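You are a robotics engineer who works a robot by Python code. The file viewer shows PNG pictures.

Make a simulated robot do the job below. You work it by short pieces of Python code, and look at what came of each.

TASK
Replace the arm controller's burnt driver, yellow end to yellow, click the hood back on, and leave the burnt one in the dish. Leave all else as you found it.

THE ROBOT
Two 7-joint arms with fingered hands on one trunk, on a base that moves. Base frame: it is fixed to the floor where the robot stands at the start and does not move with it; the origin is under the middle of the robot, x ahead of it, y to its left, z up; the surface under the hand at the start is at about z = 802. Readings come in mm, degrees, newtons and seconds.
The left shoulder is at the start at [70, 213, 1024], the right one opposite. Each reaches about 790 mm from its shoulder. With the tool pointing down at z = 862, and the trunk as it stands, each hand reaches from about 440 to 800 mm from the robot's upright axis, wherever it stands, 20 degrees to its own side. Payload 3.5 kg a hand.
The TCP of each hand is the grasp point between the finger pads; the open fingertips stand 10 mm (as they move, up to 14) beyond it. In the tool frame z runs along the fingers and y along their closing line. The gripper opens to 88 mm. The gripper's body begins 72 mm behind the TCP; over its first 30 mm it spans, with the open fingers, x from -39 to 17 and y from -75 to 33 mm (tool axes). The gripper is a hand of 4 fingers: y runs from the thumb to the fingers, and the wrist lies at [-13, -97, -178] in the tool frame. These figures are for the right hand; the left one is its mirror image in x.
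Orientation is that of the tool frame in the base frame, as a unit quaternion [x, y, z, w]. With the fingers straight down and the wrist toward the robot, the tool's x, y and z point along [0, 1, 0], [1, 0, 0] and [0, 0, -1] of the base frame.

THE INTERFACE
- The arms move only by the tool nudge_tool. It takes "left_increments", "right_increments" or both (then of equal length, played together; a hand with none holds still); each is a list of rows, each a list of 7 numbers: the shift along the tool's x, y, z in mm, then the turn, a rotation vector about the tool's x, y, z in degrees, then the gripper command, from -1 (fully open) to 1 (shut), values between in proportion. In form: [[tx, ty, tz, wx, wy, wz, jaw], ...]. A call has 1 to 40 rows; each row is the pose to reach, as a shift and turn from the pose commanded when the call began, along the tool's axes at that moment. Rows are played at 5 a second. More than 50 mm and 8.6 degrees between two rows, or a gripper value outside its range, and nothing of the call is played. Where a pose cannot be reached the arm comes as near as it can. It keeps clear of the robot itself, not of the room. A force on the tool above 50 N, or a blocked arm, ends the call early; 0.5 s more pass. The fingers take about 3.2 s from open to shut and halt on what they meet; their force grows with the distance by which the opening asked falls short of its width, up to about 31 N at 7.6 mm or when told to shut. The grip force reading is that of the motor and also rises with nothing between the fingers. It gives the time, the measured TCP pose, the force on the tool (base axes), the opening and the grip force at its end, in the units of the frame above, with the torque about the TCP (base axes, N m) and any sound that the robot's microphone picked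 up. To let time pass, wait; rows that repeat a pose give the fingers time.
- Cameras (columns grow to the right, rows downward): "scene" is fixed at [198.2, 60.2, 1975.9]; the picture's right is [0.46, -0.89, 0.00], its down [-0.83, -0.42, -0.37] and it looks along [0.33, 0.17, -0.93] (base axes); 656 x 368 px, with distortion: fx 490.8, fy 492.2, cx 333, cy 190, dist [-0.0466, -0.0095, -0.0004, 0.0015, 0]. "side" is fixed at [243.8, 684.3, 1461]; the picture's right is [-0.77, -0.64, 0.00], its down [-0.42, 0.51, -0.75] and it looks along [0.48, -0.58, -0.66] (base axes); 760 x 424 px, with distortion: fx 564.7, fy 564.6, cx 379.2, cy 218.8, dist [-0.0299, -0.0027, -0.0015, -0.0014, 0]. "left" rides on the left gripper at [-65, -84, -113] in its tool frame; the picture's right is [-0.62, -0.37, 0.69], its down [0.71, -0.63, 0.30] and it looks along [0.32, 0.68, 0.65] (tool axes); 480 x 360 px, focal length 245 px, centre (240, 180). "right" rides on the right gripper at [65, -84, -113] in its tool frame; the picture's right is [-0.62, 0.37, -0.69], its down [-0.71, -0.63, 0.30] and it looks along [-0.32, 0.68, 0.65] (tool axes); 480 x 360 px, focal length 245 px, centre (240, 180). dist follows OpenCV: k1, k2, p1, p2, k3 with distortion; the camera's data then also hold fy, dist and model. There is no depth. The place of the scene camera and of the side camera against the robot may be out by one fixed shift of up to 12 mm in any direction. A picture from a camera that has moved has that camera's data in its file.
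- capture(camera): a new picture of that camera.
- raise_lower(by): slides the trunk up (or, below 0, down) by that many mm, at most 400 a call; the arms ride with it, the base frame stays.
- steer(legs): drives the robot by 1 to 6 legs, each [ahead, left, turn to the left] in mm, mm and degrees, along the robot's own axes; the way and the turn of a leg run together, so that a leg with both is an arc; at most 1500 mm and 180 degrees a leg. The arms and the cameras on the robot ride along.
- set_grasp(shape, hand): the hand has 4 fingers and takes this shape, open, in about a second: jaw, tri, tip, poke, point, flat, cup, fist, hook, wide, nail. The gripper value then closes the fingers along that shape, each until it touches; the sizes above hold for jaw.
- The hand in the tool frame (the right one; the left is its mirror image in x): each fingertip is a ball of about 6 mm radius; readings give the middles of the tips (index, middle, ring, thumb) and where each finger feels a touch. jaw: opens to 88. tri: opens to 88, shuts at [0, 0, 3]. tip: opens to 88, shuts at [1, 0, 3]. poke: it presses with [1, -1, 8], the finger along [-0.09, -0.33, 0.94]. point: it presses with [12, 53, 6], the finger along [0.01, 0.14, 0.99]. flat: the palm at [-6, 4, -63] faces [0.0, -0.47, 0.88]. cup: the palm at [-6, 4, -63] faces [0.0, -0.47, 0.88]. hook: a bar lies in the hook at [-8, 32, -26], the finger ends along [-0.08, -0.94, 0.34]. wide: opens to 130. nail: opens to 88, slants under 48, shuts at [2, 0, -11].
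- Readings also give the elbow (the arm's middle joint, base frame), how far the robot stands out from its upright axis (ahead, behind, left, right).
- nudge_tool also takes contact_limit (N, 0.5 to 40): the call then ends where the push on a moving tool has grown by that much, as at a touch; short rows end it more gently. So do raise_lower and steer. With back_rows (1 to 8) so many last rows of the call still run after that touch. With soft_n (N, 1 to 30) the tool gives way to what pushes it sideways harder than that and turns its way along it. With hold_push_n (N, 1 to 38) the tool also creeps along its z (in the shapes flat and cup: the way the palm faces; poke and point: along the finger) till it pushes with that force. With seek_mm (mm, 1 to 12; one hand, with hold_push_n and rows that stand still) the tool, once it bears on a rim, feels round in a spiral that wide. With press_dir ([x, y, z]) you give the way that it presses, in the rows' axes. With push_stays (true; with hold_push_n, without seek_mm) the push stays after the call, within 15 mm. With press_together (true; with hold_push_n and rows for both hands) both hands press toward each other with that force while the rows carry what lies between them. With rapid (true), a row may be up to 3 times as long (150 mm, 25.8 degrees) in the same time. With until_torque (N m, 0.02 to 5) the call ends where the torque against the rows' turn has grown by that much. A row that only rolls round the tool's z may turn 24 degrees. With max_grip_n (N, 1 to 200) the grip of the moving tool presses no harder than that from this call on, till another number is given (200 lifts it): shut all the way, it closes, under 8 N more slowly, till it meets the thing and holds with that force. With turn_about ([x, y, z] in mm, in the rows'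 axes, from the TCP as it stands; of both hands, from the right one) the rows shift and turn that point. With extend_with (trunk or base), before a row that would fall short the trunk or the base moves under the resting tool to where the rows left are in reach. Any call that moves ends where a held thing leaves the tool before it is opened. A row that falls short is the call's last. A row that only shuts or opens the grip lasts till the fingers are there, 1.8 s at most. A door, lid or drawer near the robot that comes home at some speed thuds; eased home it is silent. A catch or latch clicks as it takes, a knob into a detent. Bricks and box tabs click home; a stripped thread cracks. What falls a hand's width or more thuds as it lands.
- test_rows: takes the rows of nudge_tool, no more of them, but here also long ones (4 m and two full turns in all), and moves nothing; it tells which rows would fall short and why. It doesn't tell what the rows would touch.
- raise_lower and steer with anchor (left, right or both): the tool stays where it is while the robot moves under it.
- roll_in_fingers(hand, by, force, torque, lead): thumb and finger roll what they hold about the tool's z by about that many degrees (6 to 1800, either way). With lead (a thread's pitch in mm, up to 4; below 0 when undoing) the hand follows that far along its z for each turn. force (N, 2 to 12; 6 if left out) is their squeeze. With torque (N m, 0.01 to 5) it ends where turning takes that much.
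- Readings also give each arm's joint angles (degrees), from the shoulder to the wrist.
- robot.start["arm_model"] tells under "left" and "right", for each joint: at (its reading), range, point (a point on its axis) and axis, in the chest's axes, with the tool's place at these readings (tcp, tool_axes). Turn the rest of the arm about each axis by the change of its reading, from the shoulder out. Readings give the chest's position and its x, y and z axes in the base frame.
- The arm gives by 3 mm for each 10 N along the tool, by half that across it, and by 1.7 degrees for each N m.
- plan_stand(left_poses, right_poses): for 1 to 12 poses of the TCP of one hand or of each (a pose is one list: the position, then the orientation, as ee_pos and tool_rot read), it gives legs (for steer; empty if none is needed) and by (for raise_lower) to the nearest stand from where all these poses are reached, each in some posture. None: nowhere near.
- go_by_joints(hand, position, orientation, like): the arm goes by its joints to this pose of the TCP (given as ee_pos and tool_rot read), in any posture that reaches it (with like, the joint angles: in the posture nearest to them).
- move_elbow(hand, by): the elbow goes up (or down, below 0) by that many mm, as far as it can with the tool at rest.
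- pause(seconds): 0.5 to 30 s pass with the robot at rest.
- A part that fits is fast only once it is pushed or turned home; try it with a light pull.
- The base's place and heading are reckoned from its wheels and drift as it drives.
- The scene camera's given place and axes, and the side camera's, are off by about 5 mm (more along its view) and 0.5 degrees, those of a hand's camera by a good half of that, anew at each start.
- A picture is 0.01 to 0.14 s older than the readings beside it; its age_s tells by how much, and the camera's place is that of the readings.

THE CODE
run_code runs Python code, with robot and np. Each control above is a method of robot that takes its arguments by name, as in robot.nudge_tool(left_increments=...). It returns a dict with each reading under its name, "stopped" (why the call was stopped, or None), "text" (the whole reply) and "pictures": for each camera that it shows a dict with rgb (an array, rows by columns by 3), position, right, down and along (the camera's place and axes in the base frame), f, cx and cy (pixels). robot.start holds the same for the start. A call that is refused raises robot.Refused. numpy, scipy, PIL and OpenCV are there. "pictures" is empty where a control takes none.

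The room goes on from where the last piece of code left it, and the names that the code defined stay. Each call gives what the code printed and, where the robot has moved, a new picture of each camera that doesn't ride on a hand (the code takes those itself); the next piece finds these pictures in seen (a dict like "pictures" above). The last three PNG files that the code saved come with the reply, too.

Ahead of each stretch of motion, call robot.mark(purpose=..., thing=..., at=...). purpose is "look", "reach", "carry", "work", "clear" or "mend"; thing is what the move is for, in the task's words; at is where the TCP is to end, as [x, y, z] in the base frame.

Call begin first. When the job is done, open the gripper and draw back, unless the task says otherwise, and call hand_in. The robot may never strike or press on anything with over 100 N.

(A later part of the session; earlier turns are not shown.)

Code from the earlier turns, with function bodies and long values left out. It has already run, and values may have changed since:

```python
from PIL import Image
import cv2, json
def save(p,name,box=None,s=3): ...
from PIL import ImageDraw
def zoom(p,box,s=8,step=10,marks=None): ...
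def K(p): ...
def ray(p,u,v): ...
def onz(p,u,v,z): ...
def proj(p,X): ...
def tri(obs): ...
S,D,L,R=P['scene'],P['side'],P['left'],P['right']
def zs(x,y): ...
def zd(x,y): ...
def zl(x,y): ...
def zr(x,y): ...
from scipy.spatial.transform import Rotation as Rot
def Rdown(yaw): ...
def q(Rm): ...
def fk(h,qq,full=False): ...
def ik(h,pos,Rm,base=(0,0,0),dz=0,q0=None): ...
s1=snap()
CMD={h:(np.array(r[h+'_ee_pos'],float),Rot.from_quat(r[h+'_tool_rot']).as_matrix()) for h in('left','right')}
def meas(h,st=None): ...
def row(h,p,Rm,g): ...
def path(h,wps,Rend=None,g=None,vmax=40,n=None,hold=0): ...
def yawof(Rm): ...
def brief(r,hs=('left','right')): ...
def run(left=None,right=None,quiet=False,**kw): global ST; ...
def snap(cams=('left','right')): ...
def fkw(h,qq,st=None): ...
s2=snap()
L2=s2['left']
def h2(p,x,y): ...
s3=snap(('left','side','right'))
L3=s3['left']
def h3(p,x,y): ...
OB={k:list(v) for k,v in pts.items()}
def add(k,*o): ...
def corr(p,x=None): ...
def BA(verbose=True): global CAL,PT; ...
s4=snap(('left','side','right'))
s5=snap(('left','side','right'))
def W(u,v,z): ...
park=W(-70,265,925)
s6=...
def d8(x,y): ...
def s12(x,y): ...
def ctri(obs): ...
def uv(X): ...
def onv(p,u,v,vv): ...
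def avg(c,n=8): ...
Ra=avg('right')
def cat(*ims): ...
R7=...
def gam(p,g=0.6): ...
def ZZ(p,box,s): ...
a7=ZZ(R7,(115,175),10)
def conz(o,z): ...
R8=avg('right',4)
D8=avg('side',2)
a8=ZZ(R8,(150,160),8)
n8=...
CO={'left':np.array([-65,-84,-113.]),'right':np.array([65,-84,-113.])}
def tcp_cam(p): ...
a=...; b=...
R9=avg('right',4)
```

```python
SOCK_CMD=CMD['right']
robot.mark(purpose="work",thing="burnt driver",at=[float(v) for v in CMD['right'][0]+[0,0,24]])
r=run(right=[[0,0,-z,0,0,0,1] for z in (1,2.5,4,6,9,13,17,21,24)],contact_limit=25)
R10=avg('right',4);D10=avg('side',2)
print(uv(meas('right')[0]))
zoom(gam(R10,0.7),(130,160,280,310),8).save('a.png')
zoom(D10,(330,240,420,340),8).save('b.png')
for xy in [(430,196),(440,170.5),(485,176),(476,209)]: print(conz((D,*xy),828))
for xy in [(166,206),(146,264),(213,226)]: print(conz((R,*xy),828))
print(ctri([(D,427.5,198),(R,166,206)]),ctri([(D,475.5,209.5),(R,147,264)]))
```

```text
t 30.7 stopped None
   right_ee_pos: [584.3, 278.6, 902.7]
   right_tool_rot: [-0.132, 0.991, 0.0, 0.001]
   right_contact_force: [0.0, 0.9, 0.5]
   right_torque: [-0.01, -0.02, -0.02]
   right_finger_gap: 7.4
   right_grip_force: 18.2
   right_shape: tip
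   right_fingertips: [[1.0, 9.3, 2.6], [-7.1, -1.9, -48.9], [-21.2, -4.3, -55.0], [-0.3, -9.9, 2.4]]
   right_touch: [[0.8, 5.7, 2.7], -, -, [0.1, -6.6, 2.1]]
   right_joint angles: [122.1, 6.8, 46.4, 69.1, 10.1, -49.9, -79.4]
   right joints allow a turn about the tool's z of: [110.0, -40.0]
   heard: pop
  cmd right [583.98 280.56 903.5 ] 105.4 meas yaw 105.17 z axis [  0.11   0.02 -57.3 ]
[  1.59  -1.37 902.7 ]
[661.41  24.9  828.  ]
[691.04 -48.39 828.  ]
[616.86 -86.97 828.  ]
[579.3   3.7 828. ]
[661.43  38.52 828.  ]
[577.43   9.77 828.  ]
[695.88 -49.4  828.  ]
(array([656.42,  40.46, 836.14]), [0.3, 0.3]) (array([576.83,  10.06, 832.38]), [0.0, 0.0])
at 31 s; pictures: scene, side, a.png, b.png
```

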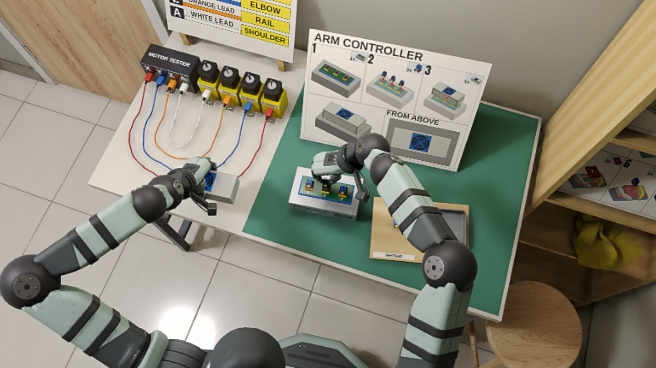

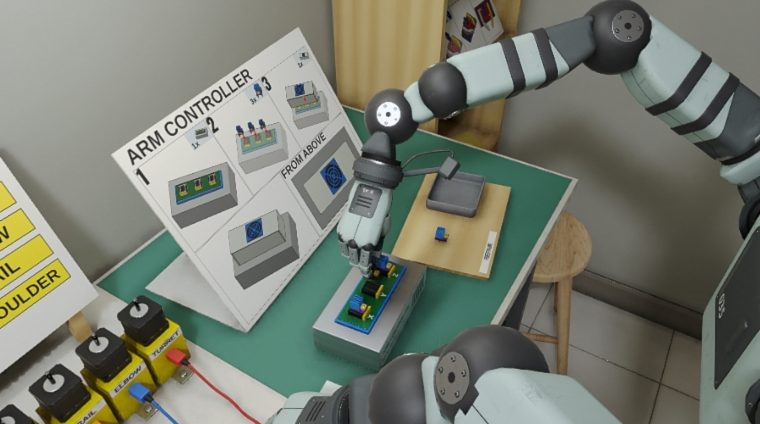

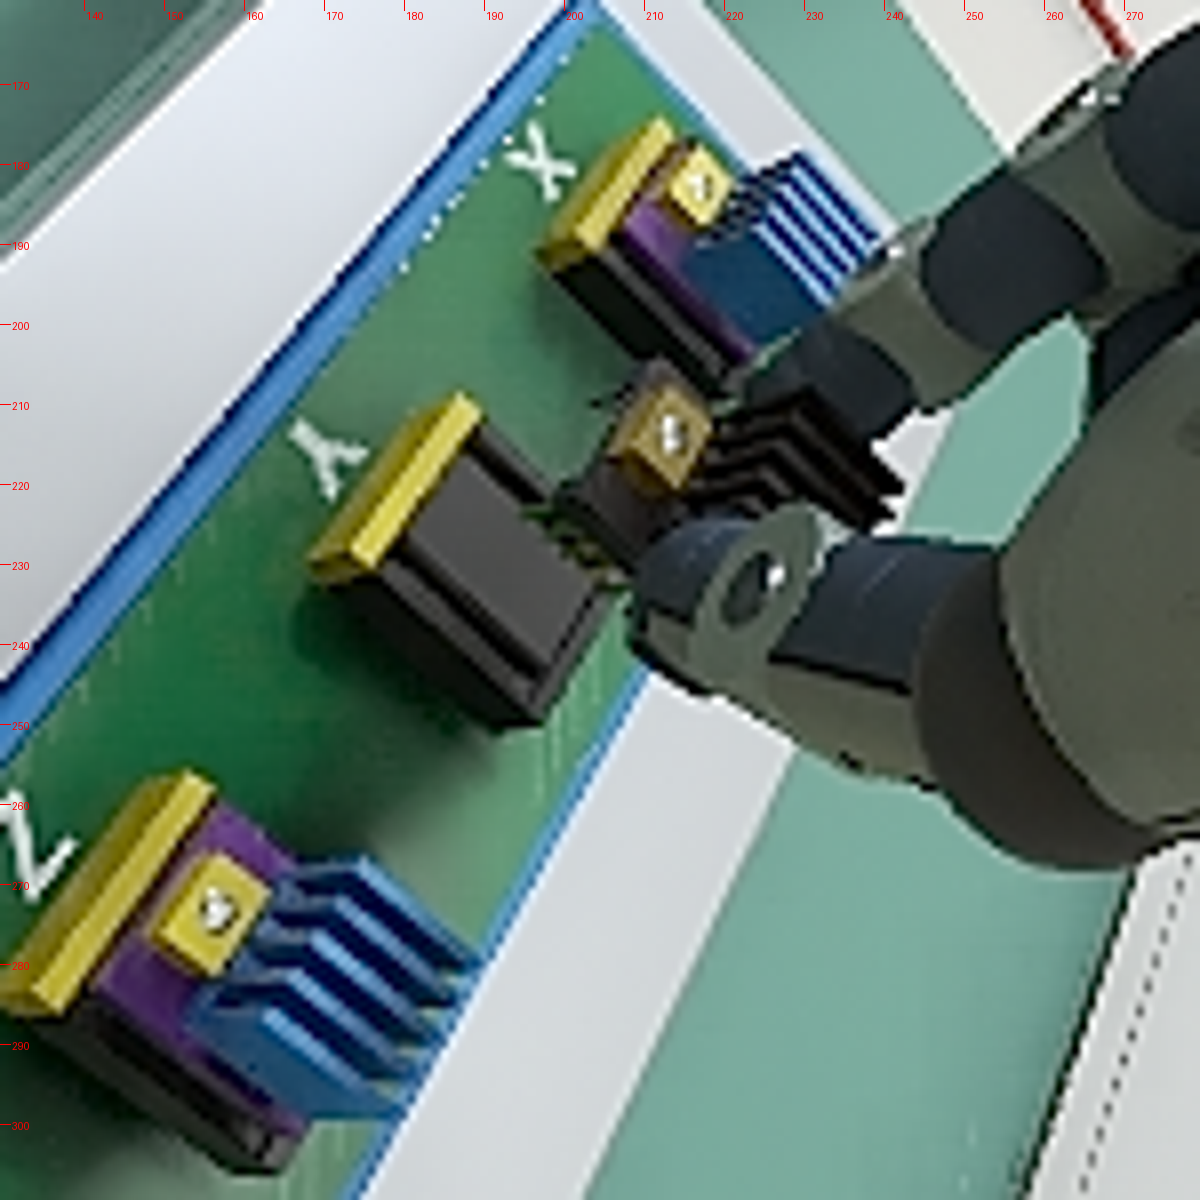

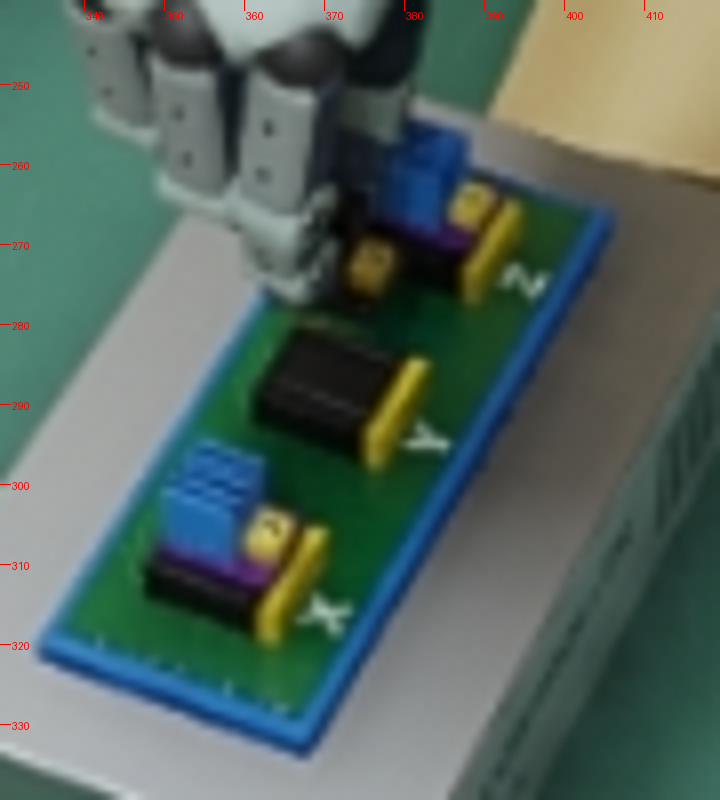

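```python
p0=CMD['right'][0]
rows=path('right',[p0+[2,-8,14],[603,200,922],[632,10,885],[636,-19,843]],Rdown(111),vmax=36)
t=robot.test_rows(right_increments=rows);print(len(rows),t['text'])
assert 'short' not in t['text']
robot.mark(purpose="carry",thing="burnt driver",at=[636,-19,831])
r=run(right=rows)
R11=avg('right',4)
if not r['stopped']:
    r=run(right=[[0,0,z,0,0,0,1] for z in (3,6,8,10,11.5,13,14.5,16,17.5,19)],contact_limit=2.5)
R12=avg('right',4);D12=avg('side',2)
save(R12,'a.png',None,3)
zoom(D12,(400,140,510,260),8).save('b.png')
```

```text
16 every row is in reach
right fingertips at the last pose, as now bent (base frame): [[632.0, -11.0, 839.0], [643.0, -19.0, 891.0], [657.0, -16.0, 897.0], [640.0, -29.0, 840.0]]
t 35.1 stopped None
   right_ee_pos: [636.4, -19.3, 841.8]
   right_tool_rot: [-0.181, 0.983, 0.0, 0.001]
   right_contact_force: [0.6, 0.1, 0.3]
   right_torque: [-0.01, -0.01, -0.01]
   right_finger_gap: 7.6
   right_grip_force: 18.4
   right_shape: tip
   right_fingertips: [[1.0, 9.3, 2.6], [-7.1, -1.9, -48.9], [-20.7, -2.4, -56.0], [1.0, -10.0, 2.2]]
   right_touch: [[1.7, 6.9, 3.2], -, -, [1.0, -6.2, 2.6]]
   right_joint angles: [128.6, 35.7, 18.4, 77.9, 3.2, -64.1, -111.0]
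   right joints allow a turn about the tool's z of: [340.0, -130.0]
  cmd right [636. -19. 843.] 111.0 meas yaw 110.87 z axis [  0.11   0.02 -57.3 ]
t 36.7 stopped stopped in row 6 (right hand): the force on the tool changed by as much as was asked; the commanded pose now lies on the row's line, as far along as the tool got
   right_ee_pos: [635.5, -19.8, 833.9]
   right_tool_rot: [-0.18, 0.984, 0.0, 0.001]
   right_contact_force: [0.5, 0.2, 1.0]
   right_torque: [-0.02, 0.0, 0.01]
   right_finger_gap: 7.9
   right_grip_force: 18.0
   right_shape: tip
   right_fingertips: [[1.0, 9.3, 2.6], [-7.1, -1.9, -48.9], [-20.7, -2.4, -56.0], [1.0, -10.0, 2.2]]
   right_touch: [[1.8, 5.9, 2.2], -, -, [0.5, -6.3, 2.0]]
   right_joint angles: [127.4, 35.7, 18.4, 77.7, 2.6, -63.3, -111.2]
   right joints allow a turn about the tool's z of: [340.0, -130.0]
   stopped in row 6 (right hand): the force on the tool changed by as much as was asked; the commanded pose now lies on the row's line, as far along as the tool got
  cmd right [635.5 -19.8 833.9] 110.73 meas yaw 110.73 z axis [  0.11   0.02 -57.3 ]
at 37 s; pictures: scene, side, a.png, b.png
```

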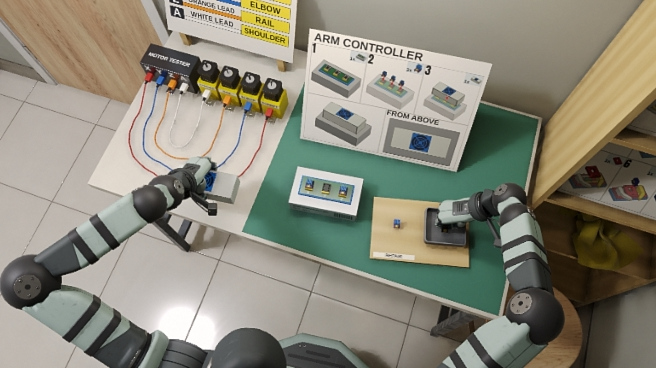

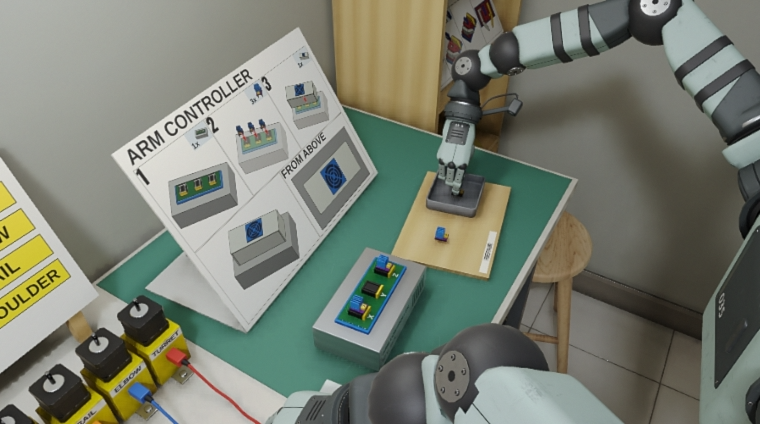

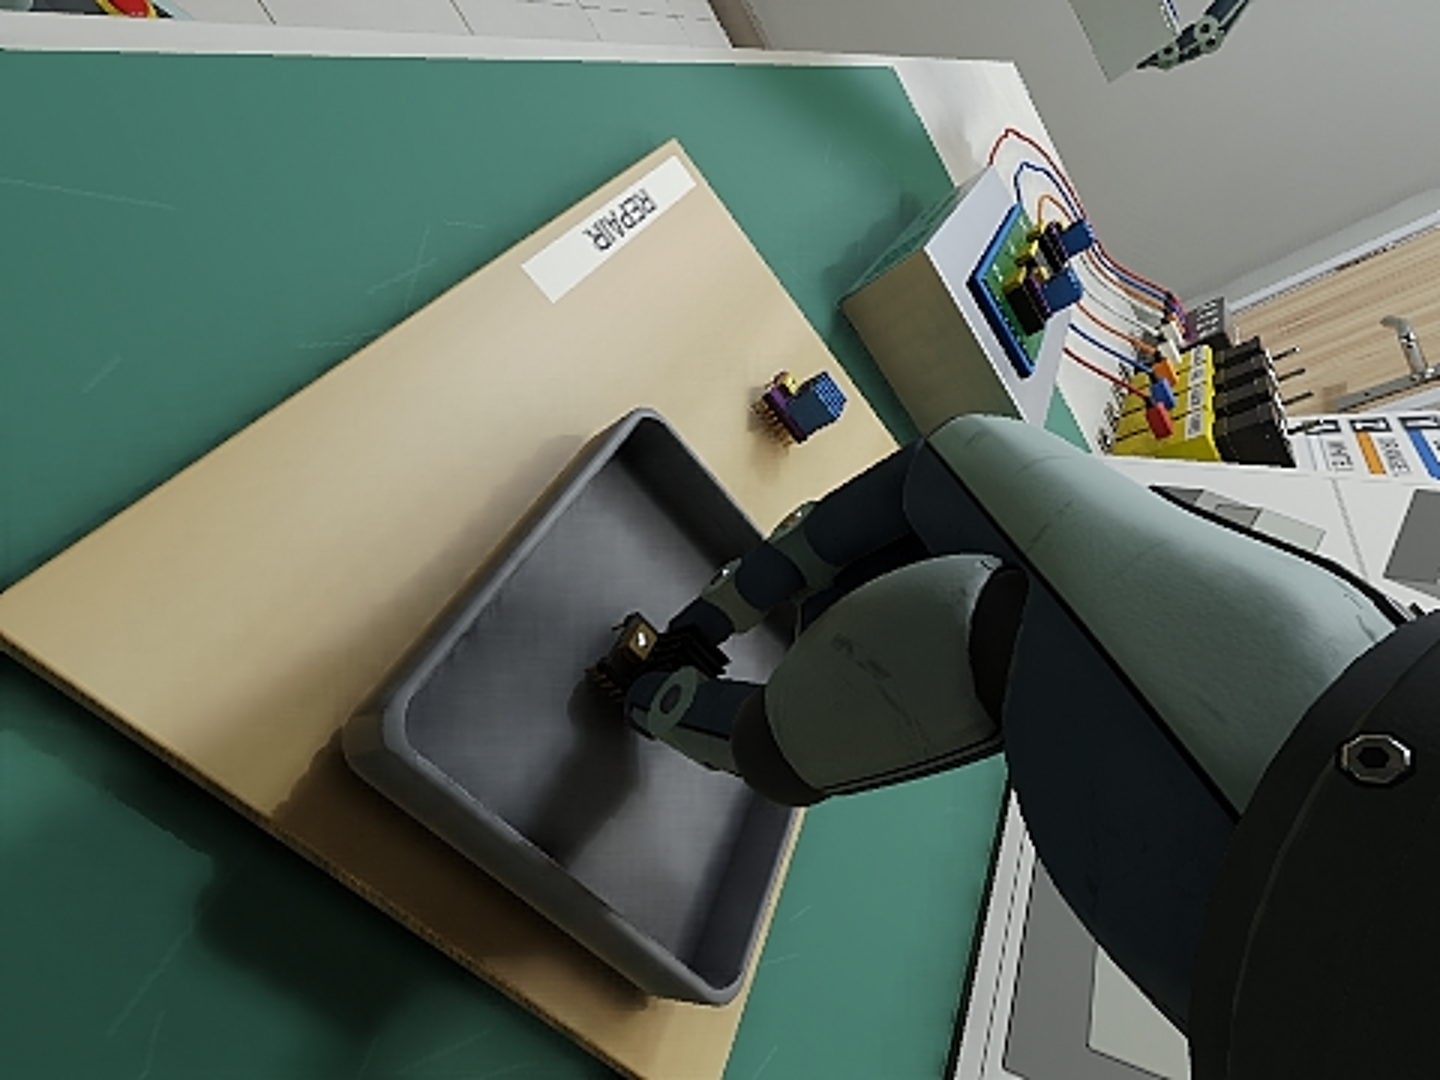

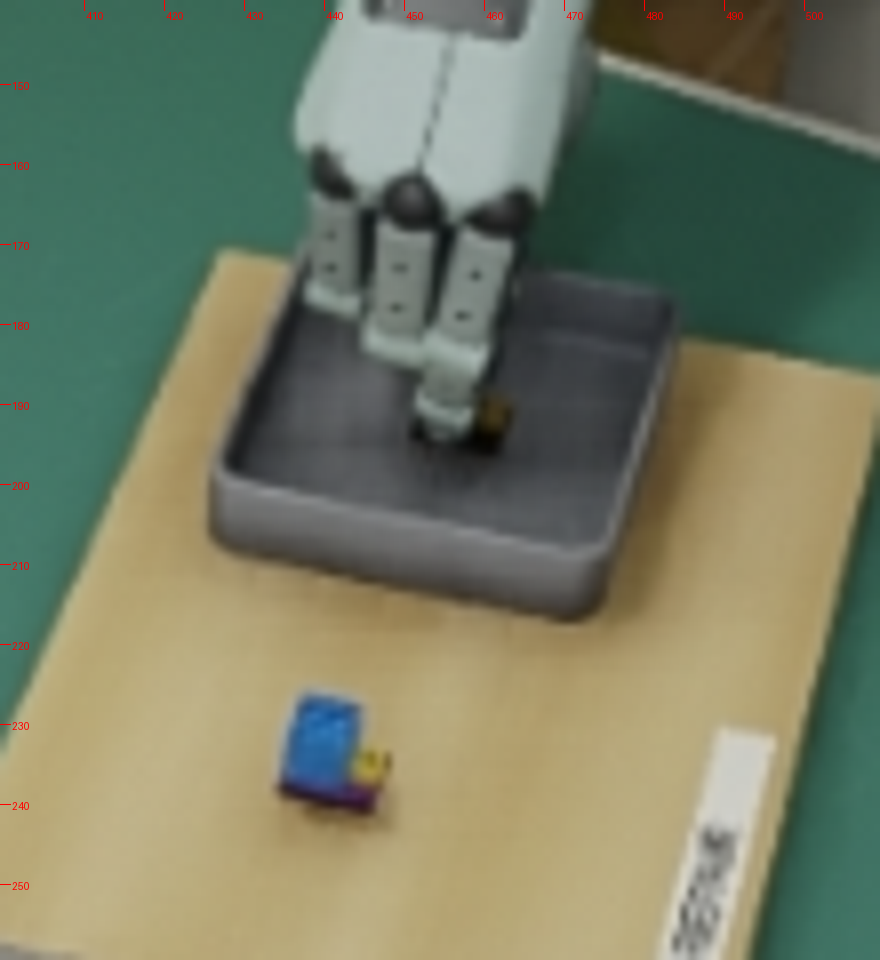

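```python
# driver model: origin heat-sink top centre; x = away from yellow end, y = left, z up
def box(x0,x1,y0,y1,z0,z1):
    c=[(x0,y0),(x1,y0),(x1,y1),(x0,y1)];E=[]
    for i in range(4):
        a,b=c[i],c[(i+1)%4]
        E+=[((*a,z1),(*b,z1)),((*a,z0),(*a,z1))]
    return E
DRV=box(-6.5,6.5,-6.3,6.3,-14,0)+box(-13.5,8,-8,8,-15.6,-14)+box(-13.3,-7.3,-3.5,3.5,-14,-9.3)
def wire(p,boxx,s,items,g=0.7):
    im=zoom(gam(p,g),boxx,s);d=ImageDraw.Draw(im);c=corr(p) if 'fixed' not in p else p
    for E,o,Rm,col in items:
        for a,b in E:
            A=(proj(c,o+Rm@np.array(a))-boxx[:2]+.5)*s;B=(proj(c,o+Rm@np.array(b))-boxx[:2]+.5)*s
            d.line([tuple(A),tuple(B)],fill=col)
    return im
def Rz(a): return Rot.from_euler('z',a,degrees=True).as_matrix()
add('yellow',h3(R12,788,379));add('base_top_nearR',h3(R12,923,247));add('base_top_nearL',h3(R12,991,163));add('board_nearL',h3(R12,675,138),(R,6,282),zs(806,928))
X,e=ctri(OB['yellow']);print(X,e)
sp=X+Rz(19)@np.array([10.3,0,8.5]);print(sp)
cat(wire(R12,(245,115,290,160),14,[(DRV,sp,Rz(19),'red')]),wire(Ra,(85,195,130,240),14,[(DRV,sp,Rz(19),'red')])).save('a.png')
wire(R10,(130,240,210,320),12,[(DRV,W(2,-42.5,882.3),Rz(15.4),'red')]).save('b.png')
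```

```text
[584.31  87.49 824.78] [0.5, 0.4, 0.2, 0.6]
[594.05  90.84 833.28]
at 37 s; pictures: a.png, b.png
```

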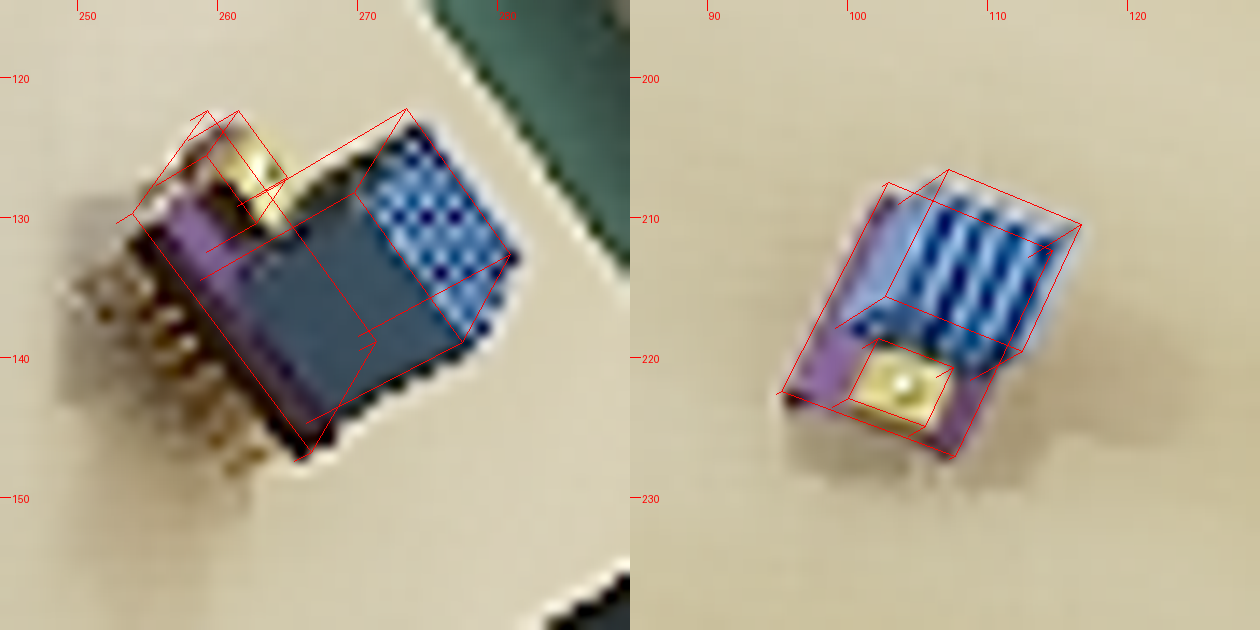

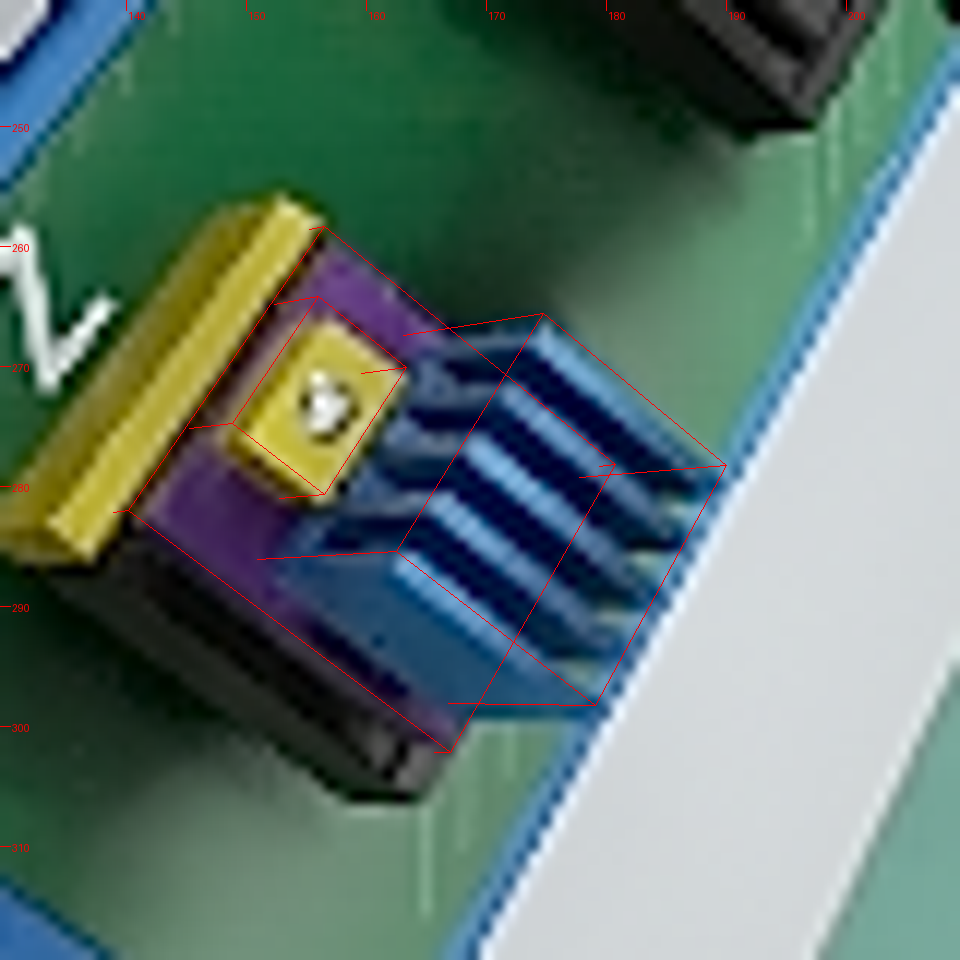

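```python
p0=CMD['right'][0]
robot.mark(purpose="clear",thing="burnt driver",at=[float(v) for v in p0])
r=run(right=[[0,0,0,0,0,0,0.38]],quiet=True);print(r['right_finger_gap'])
tgt=[592.7,90,853]
robot.mark(purpose="reach",thing="new driver",at=tgt)
r=run(right=path('right',[p0+[0,0,18],[630,-5,868],[600,72,870],tgt],Rdown(109),vmax=28))
R13=avg('right',4);D13=avg('side',2)
save(R13,'a.png',None,2)
cat(wire(R13,(165,195,235,265),12,[(DRV,sp,Rz(19),'red')]),zoom(gam(R13,.7),(165,195,235,265),12)).save('b.png')
```

```text
28.5
t 40.7 stopped None
   right_ee_pos: [591.5, 91.6, 852.2]
   right_tool_rot: [-0.166, 0.986, 0.001, -0.002]
   right_contact_force: [-0.3, 0.0, -0.2]
   right_torque: [0.02, 0.01, 0.0]
   right_finger_gap: 28.5
   right_grip_force: 0.3
   right_shape: tip
   right_fingertips: [[0.0, 20.3, 2.8], [-7.2, -4.6, -40.0], [-20.7, -6.3, -46.9], [0.4, -21.6, 0.9]]
   right_joint angles: [130.1, 29.3, 27.7, 90.0, 3.6, -50.4, -97.7]
   right joints allow a turn about the tool's z of: [200.0, -130.0]
  cmd right [592.7  90.  853. ] 109.0 meas yaw 109.11 z axis [ -0.25   0.07 -57.3 ]
at 41 s; pictures: scene, side, a.png, b.png
```

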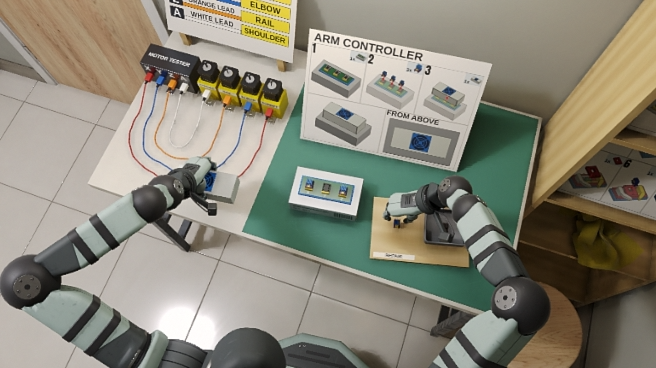

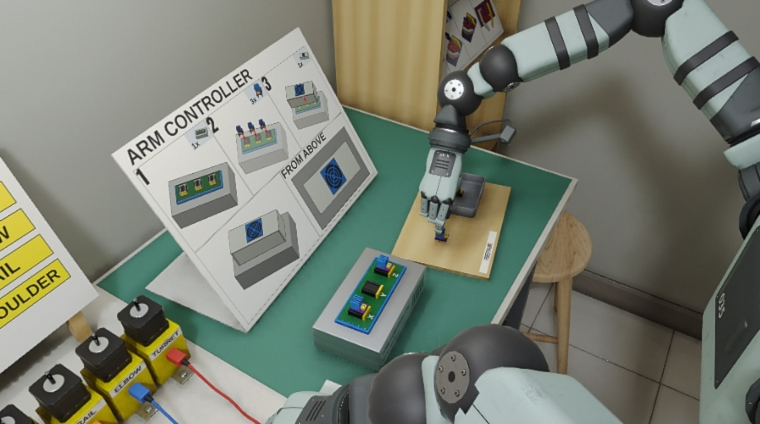

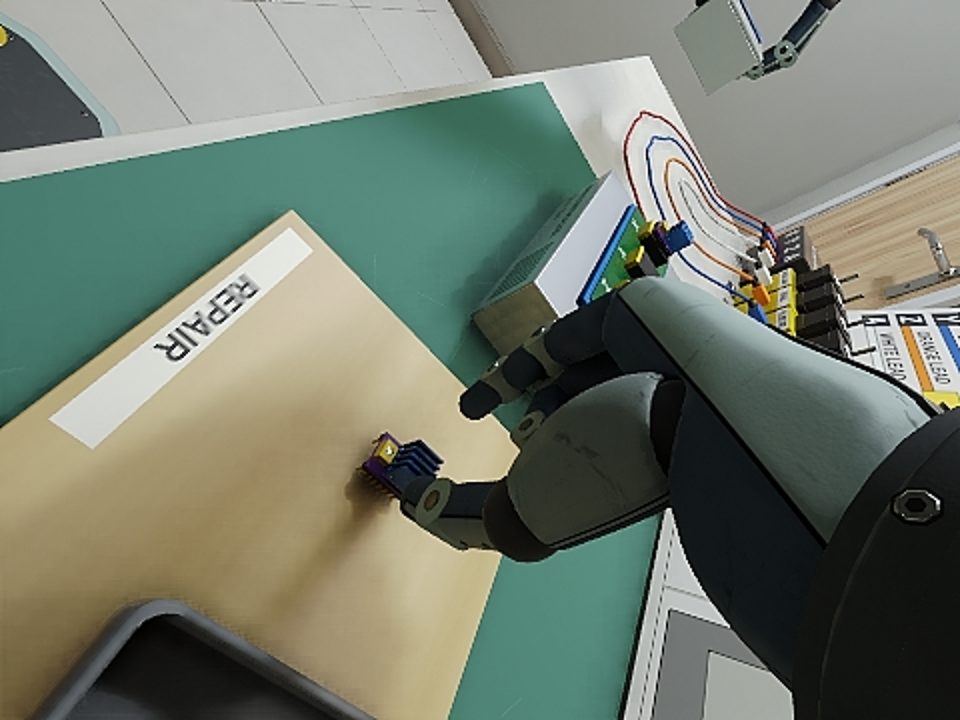

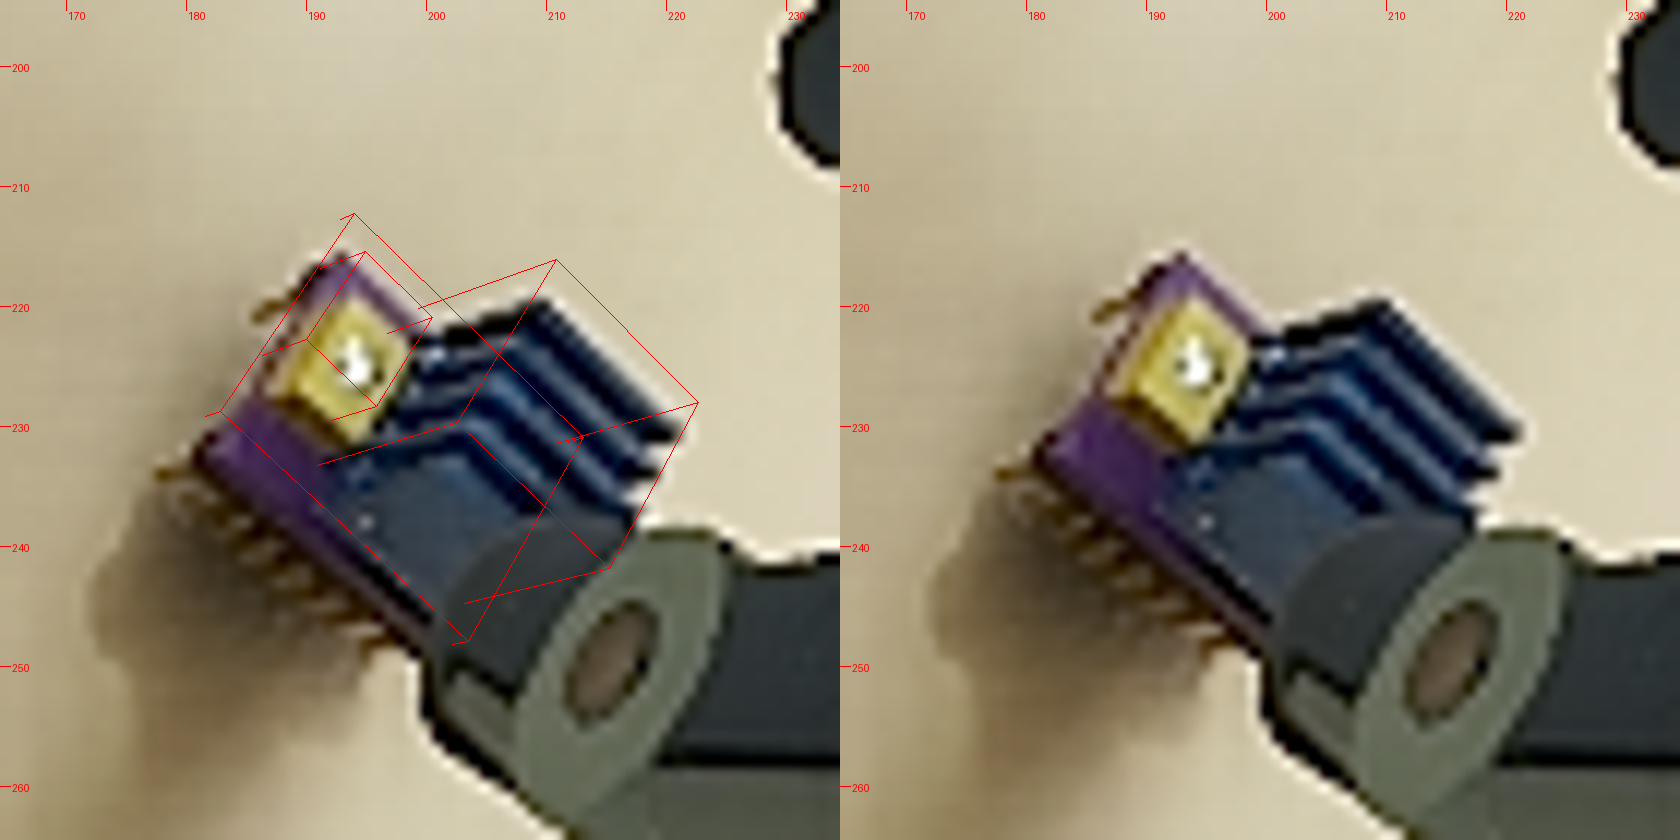

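```python
# hand camera in the tool frame (corrected)
def toolcam(h):
    sg=1 if h=='right' else -1
    ps=[R7,R8,R9,R10,R11,R12,R13] if h=='right' else [L2,L3,s4['left'],s5['left'],s6['left']]
    A=np.mean([meas(h,p['st'])[1].T@np.array([p['right'],p['down'],p['along']]).T for p in ps],0)
    A=Rot.from_matrix(A).as_matrix()
    return corr(dict(cam=h,st=None,position=CO[h],right=A[:,0],down=A[:,1],along=A[:,2],f=245.,cx=240.,cy=180.))
TC={h:toolcam(h) for h in('left','right')}
def projN(p,X):
    q_=X-p['position'];z=q_@p['along']
    return np.stack([p['cx']+p['f']*(q_@p['right'])/z,p['cy']+p['f']*(q_@p['down'])/z],-1)
def rect(p,z,xr=(-15,20),yr=(-16,16),s=20,g=0.6):
    # picture: right = -y tool, down = +x tool
    xs=np.arange(xr[0],xr[1],1/s);ys=np.arange(yr[1],yr[0],-1/s)
    Y,X=np.meshgrid(ys,xs);m=projN(TC[p['cam']],np.stack([X,Y,np.full_like(X,z)],-1)).astype(np.float32)
    arr=cv2.remap(gam(p,g).astype(np.float32),m[...,0],m[...,1],cv2.INTER_CUBIC).clip(0,255)
    im=Image.fromarray(arr.astype(np.uint8));d=ImageDraw.Draw(im)
    for x in range(-100,101,5):
        for y in range(-100,101,5):
            c=((yr[1]-y)*s,(x-xr[0])*s);k=6 if x==0 and y==0 else 2
            d.line([(c[0]-k,c[1]),(c[0]+k,c[1])],fill='red');d.line([(c[0],c[1]-k),(c[0],c[1]+k)],fill='red')
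    return im,arr,X,Y
def orient(p,z,cx,cy):
    im,arr,X,Y=rect(p,z);G=arr.mean(2);gy,gx=np.gradient(G)
    M=(abs(X-cx)<4.5)&(Y-cy>-3)&(Y-cy<7.5)
    return 0.5*np.degrees(np.arctan2(2*(gx*gy)[M].sum(),(gx**2-gy**2)[M].sum()))
cat(rect(R8,-4)[0],rect(R13,20)[0],rect(R13,33.5)[0]).save('a.png')
print(orient(R8,-4,-1.5,0),orient(R13,20,-1.5,-3),orient(R7,54,-3,8))
a13=ZZ(R13,(165,195),12)
for n,o8,o13,dz in [('pot',a8(508,438),a13(355,366),8.5),('nearL',a8(643,392),a13(543,295),0),('farL',a8(748,495),a13(688,432),0),('nearR',a8(577,500),a13(447,460),0)]:
    print(n,onz(TC['right'],*o8[1:],-4+dz),onz(TC['right'],*o13[1:],20+dz))
print(ctri(OB['yellow']+[a13(355,366)]))
```

```text
-7.575061 -6.1021667 0.08329748
pot [ 9.54 -2.73  4.5 ] [ 6.65 -3.25 28.5 ]
nearL [ 5.41  3.52 -4.  ] [ 2.55  3.63 20.  ]
farL [-7.78  4.1  -4.  ] [-10.39   3.98  20.  ]
nearR [ 5.95 -8.42 -4.  ] [ 2.4  -8.67 20.  ]
(array([584.78,  86.97, 824.02]), [1.0, 0.4, 0.4, 1.0, 1.7])
at 41 s; pictures: a.png
```

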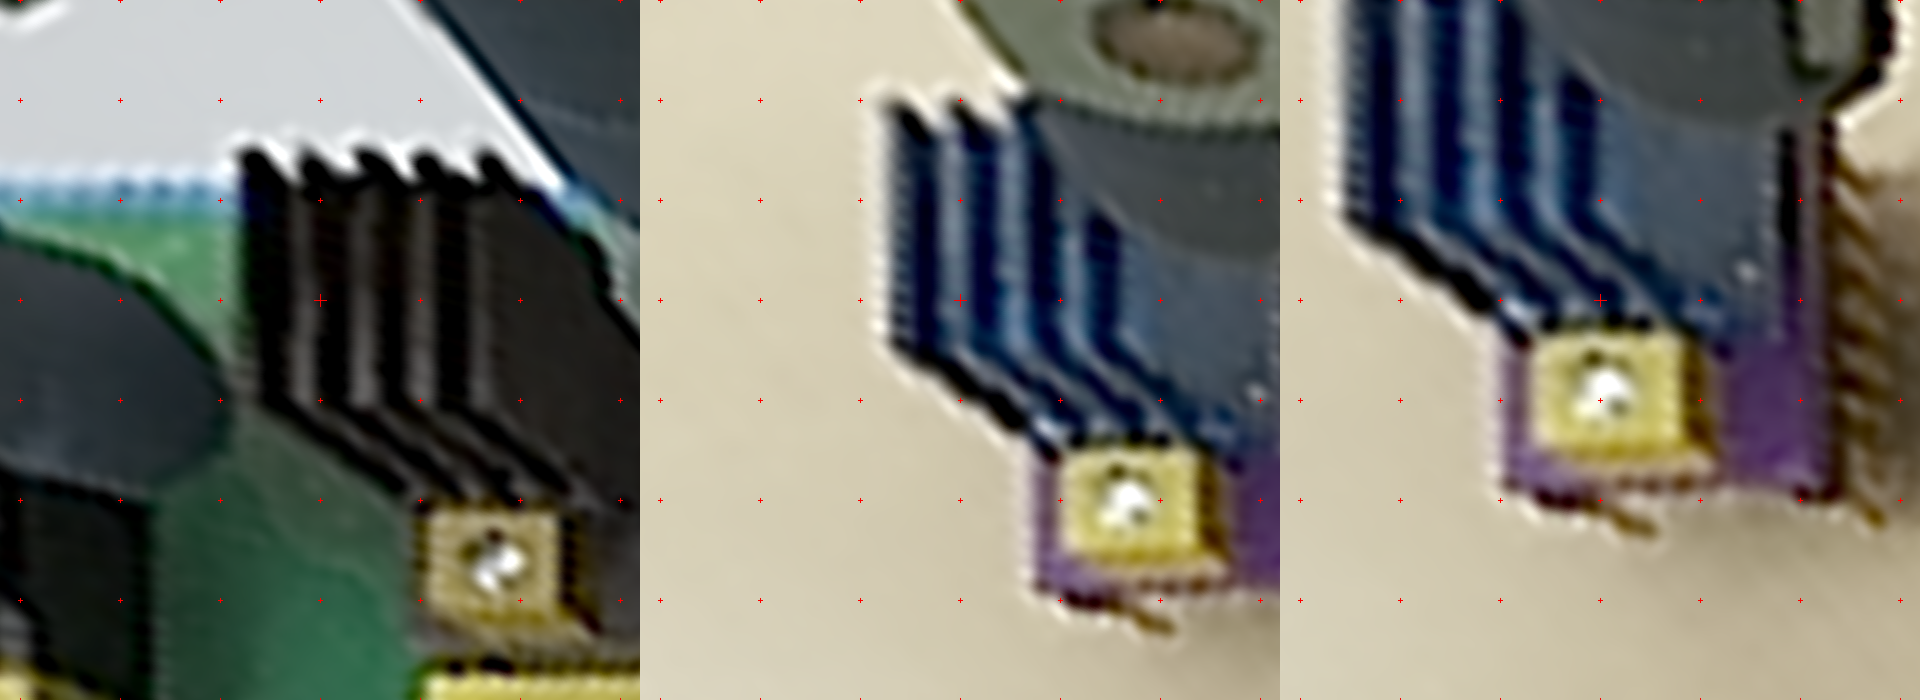

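```python
print(R8['position'],R13['position'])
p0,R0=CMD['right'];tgt=p0+R0@np.array([-2.5,-0.8,23.2])
robot.mark(purpose="reach",thing="new driver",at=[float(v) for v in tgt])
r=run(right=path('right',[p0+R0@np.array([-2.2,-0.7,11]),tgt],vmax=8))
R14=avg('right',4);D14=avg('side',2);S14=avg('scene',2)
bx=(185,190,255,260)
cat(zoom(gam(R8,.6),bx,12),zoom(gam(R14,.6),bx,12)).save('a.png')
cat(zoom(D8,(345,255,395,305),12),zoom(D14,(415,205,465,255),12),zoom(S14,(380,200,420,240),15)).save('b.png')
```

```text
[542.  182.6 992.7] [557.8 -10.9 966.3]
t 42.1 stopped None
   right_ee_pos: [595.5, 90.5, 829.0]
   right_tool_rot: [-0.166, 0.986, 0.001, -0.002]
   right_contact_force: [0.2, 0.7, -0.2]
   right_torque: [-0.03, -0.01, -0.03]
   right_finger_gap: 28.5
   right_grip_force: 0.1
   right_shape: tip
   right_fingertips: [[0.0, 20.3, 2.8], [-7.2, -4.6, -40.0], [-20.7, -6.3, -46.9], [0.4, -21.6, 0.9]]
   right_joint angles: [126.8, 28.8, 27.0, 88.8, 2.3, -48.7, -99.0]
   right joints allow a turn about the tool's z of: [200.0, -130.0]
  cmd right [595.32  90.06 829.8 ] 109.0 meas yaw 109.11 z axis [ -0.25   0.07 -57.3 ]
at 42 s; pictures: scene, side, a.png, b.png
```

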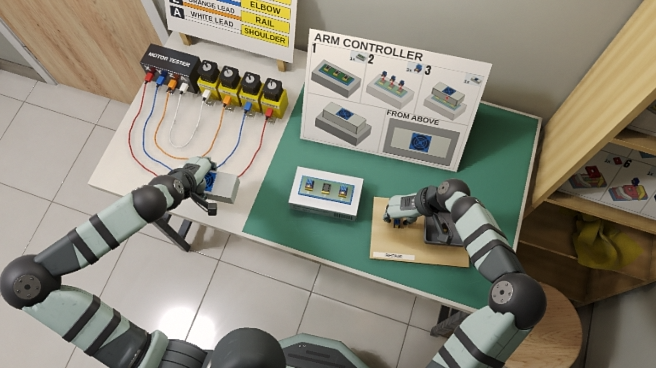

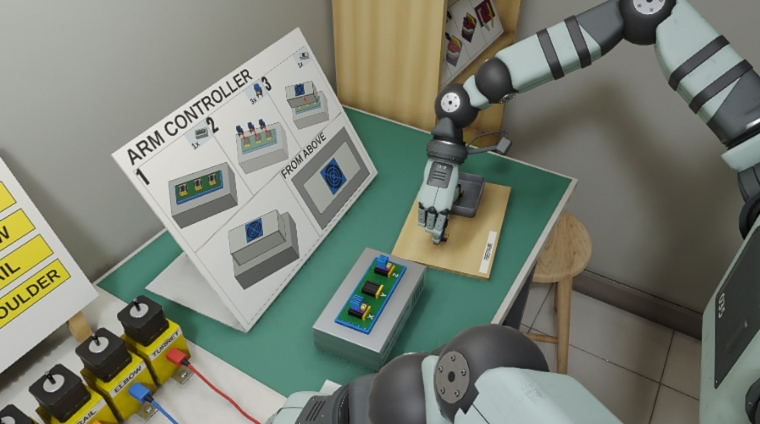

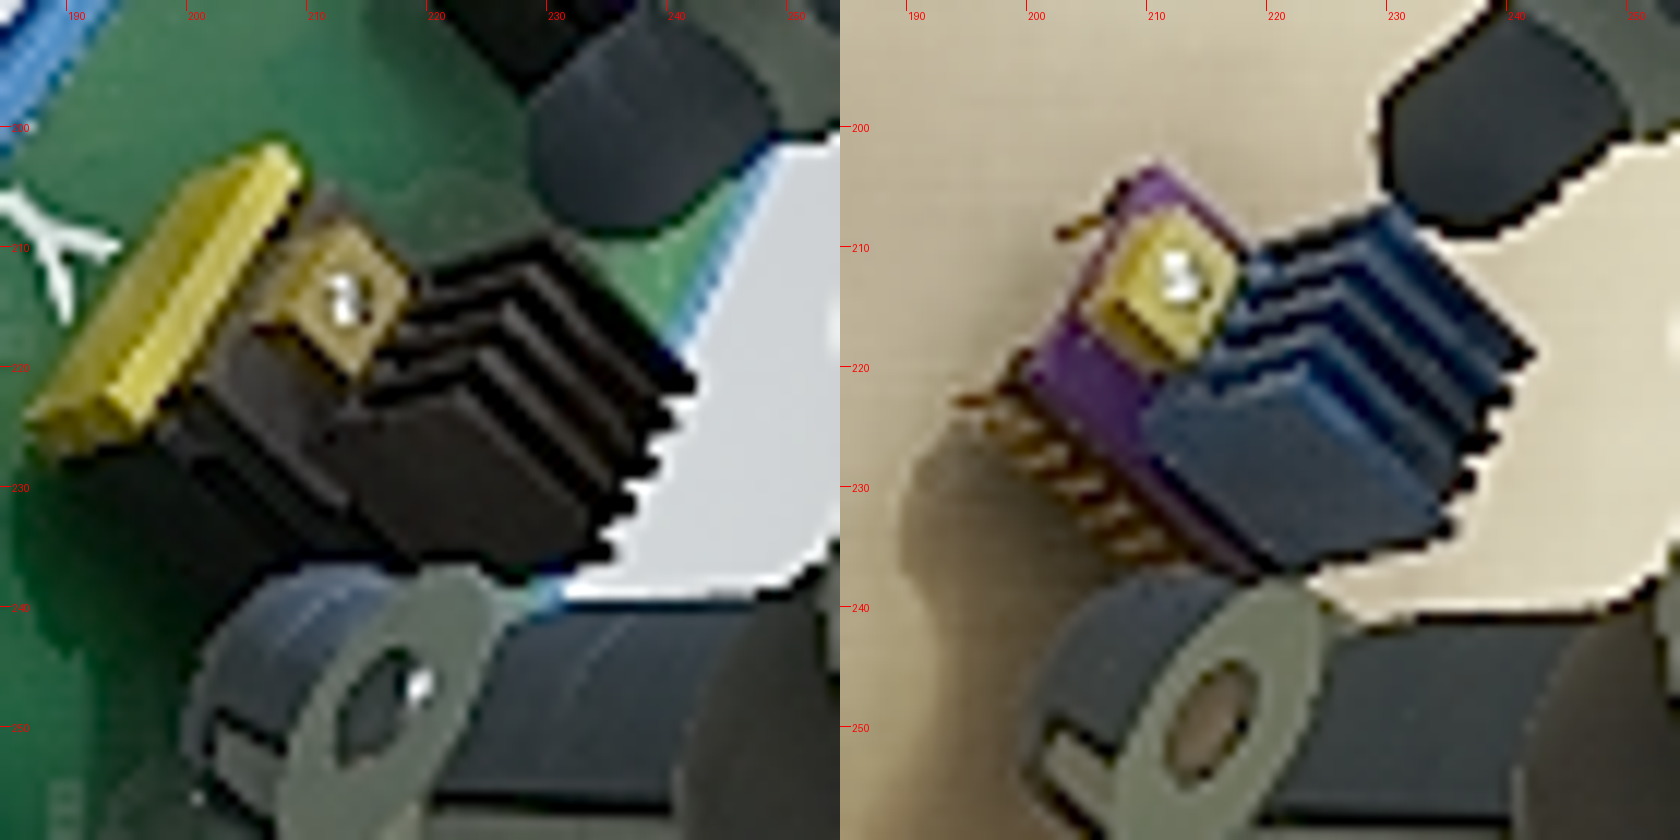

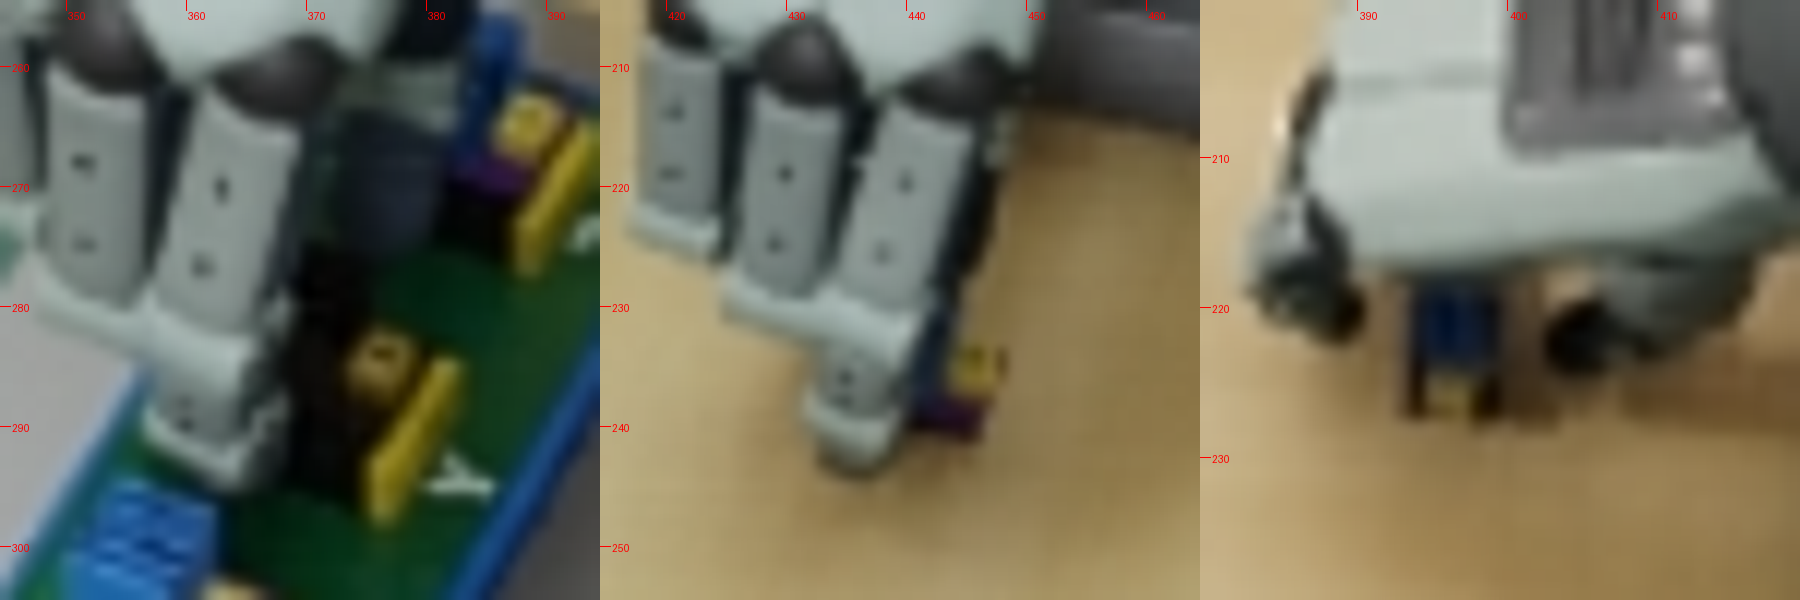

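```python
robot.mark(purpose="reach",thing="new driver",at=[594.5,90.3,829.8])
r=run(right=[[0.7,0.5,0,0,0,0,0.5]]+[[0.7,0.5,0,0,0,0,1]]*2,max_grip_n=18)
R15=avg('right',4)
cat(zoom(gam(R10,.6),bx,12),zoom(gam(R15,.6),bx,12)).save('a.png')
```

```text
t 44.3 stopped None
   right_ee_pos: [593.7, 92.5, 828.7]
   right_tool_rot: [-0.166, 0.986, 0.001, -0.002]
   right_contact_force: [0.6, -0.1, 0.4]
   right_mean force: [0.03, 0.06, 0.01]
   right_torque: [0.02, 0.0, 0.01]
   right_finger_gap: 8.7
   right_grip_force: 17.5
   right_shape: tip
   right_fingertips: [[0.7, 9.4, 3.2], [-6.7, -2.6, -44.7], [-21.1, -6.0, -50.6], [0.0, -10.1, 1.9]]
   right_touch: [[1.5, 6.4, 2.9], -, -, [1.1, -7.1, 2.5]]
   right_joint angles: [126.9, 28.8, 27.1, 89.2, 2.3, -48.4, -98.9]
   right joints allow a turn about the tool's z of: [200.0, -130.0]
  cmd right [594.5  90.3 829.8] 109.0 meas yaw 109.11 z axis [ -0.25   0.07 -57.3 ]
at 44 s; pictures: scene, side, a.png
```

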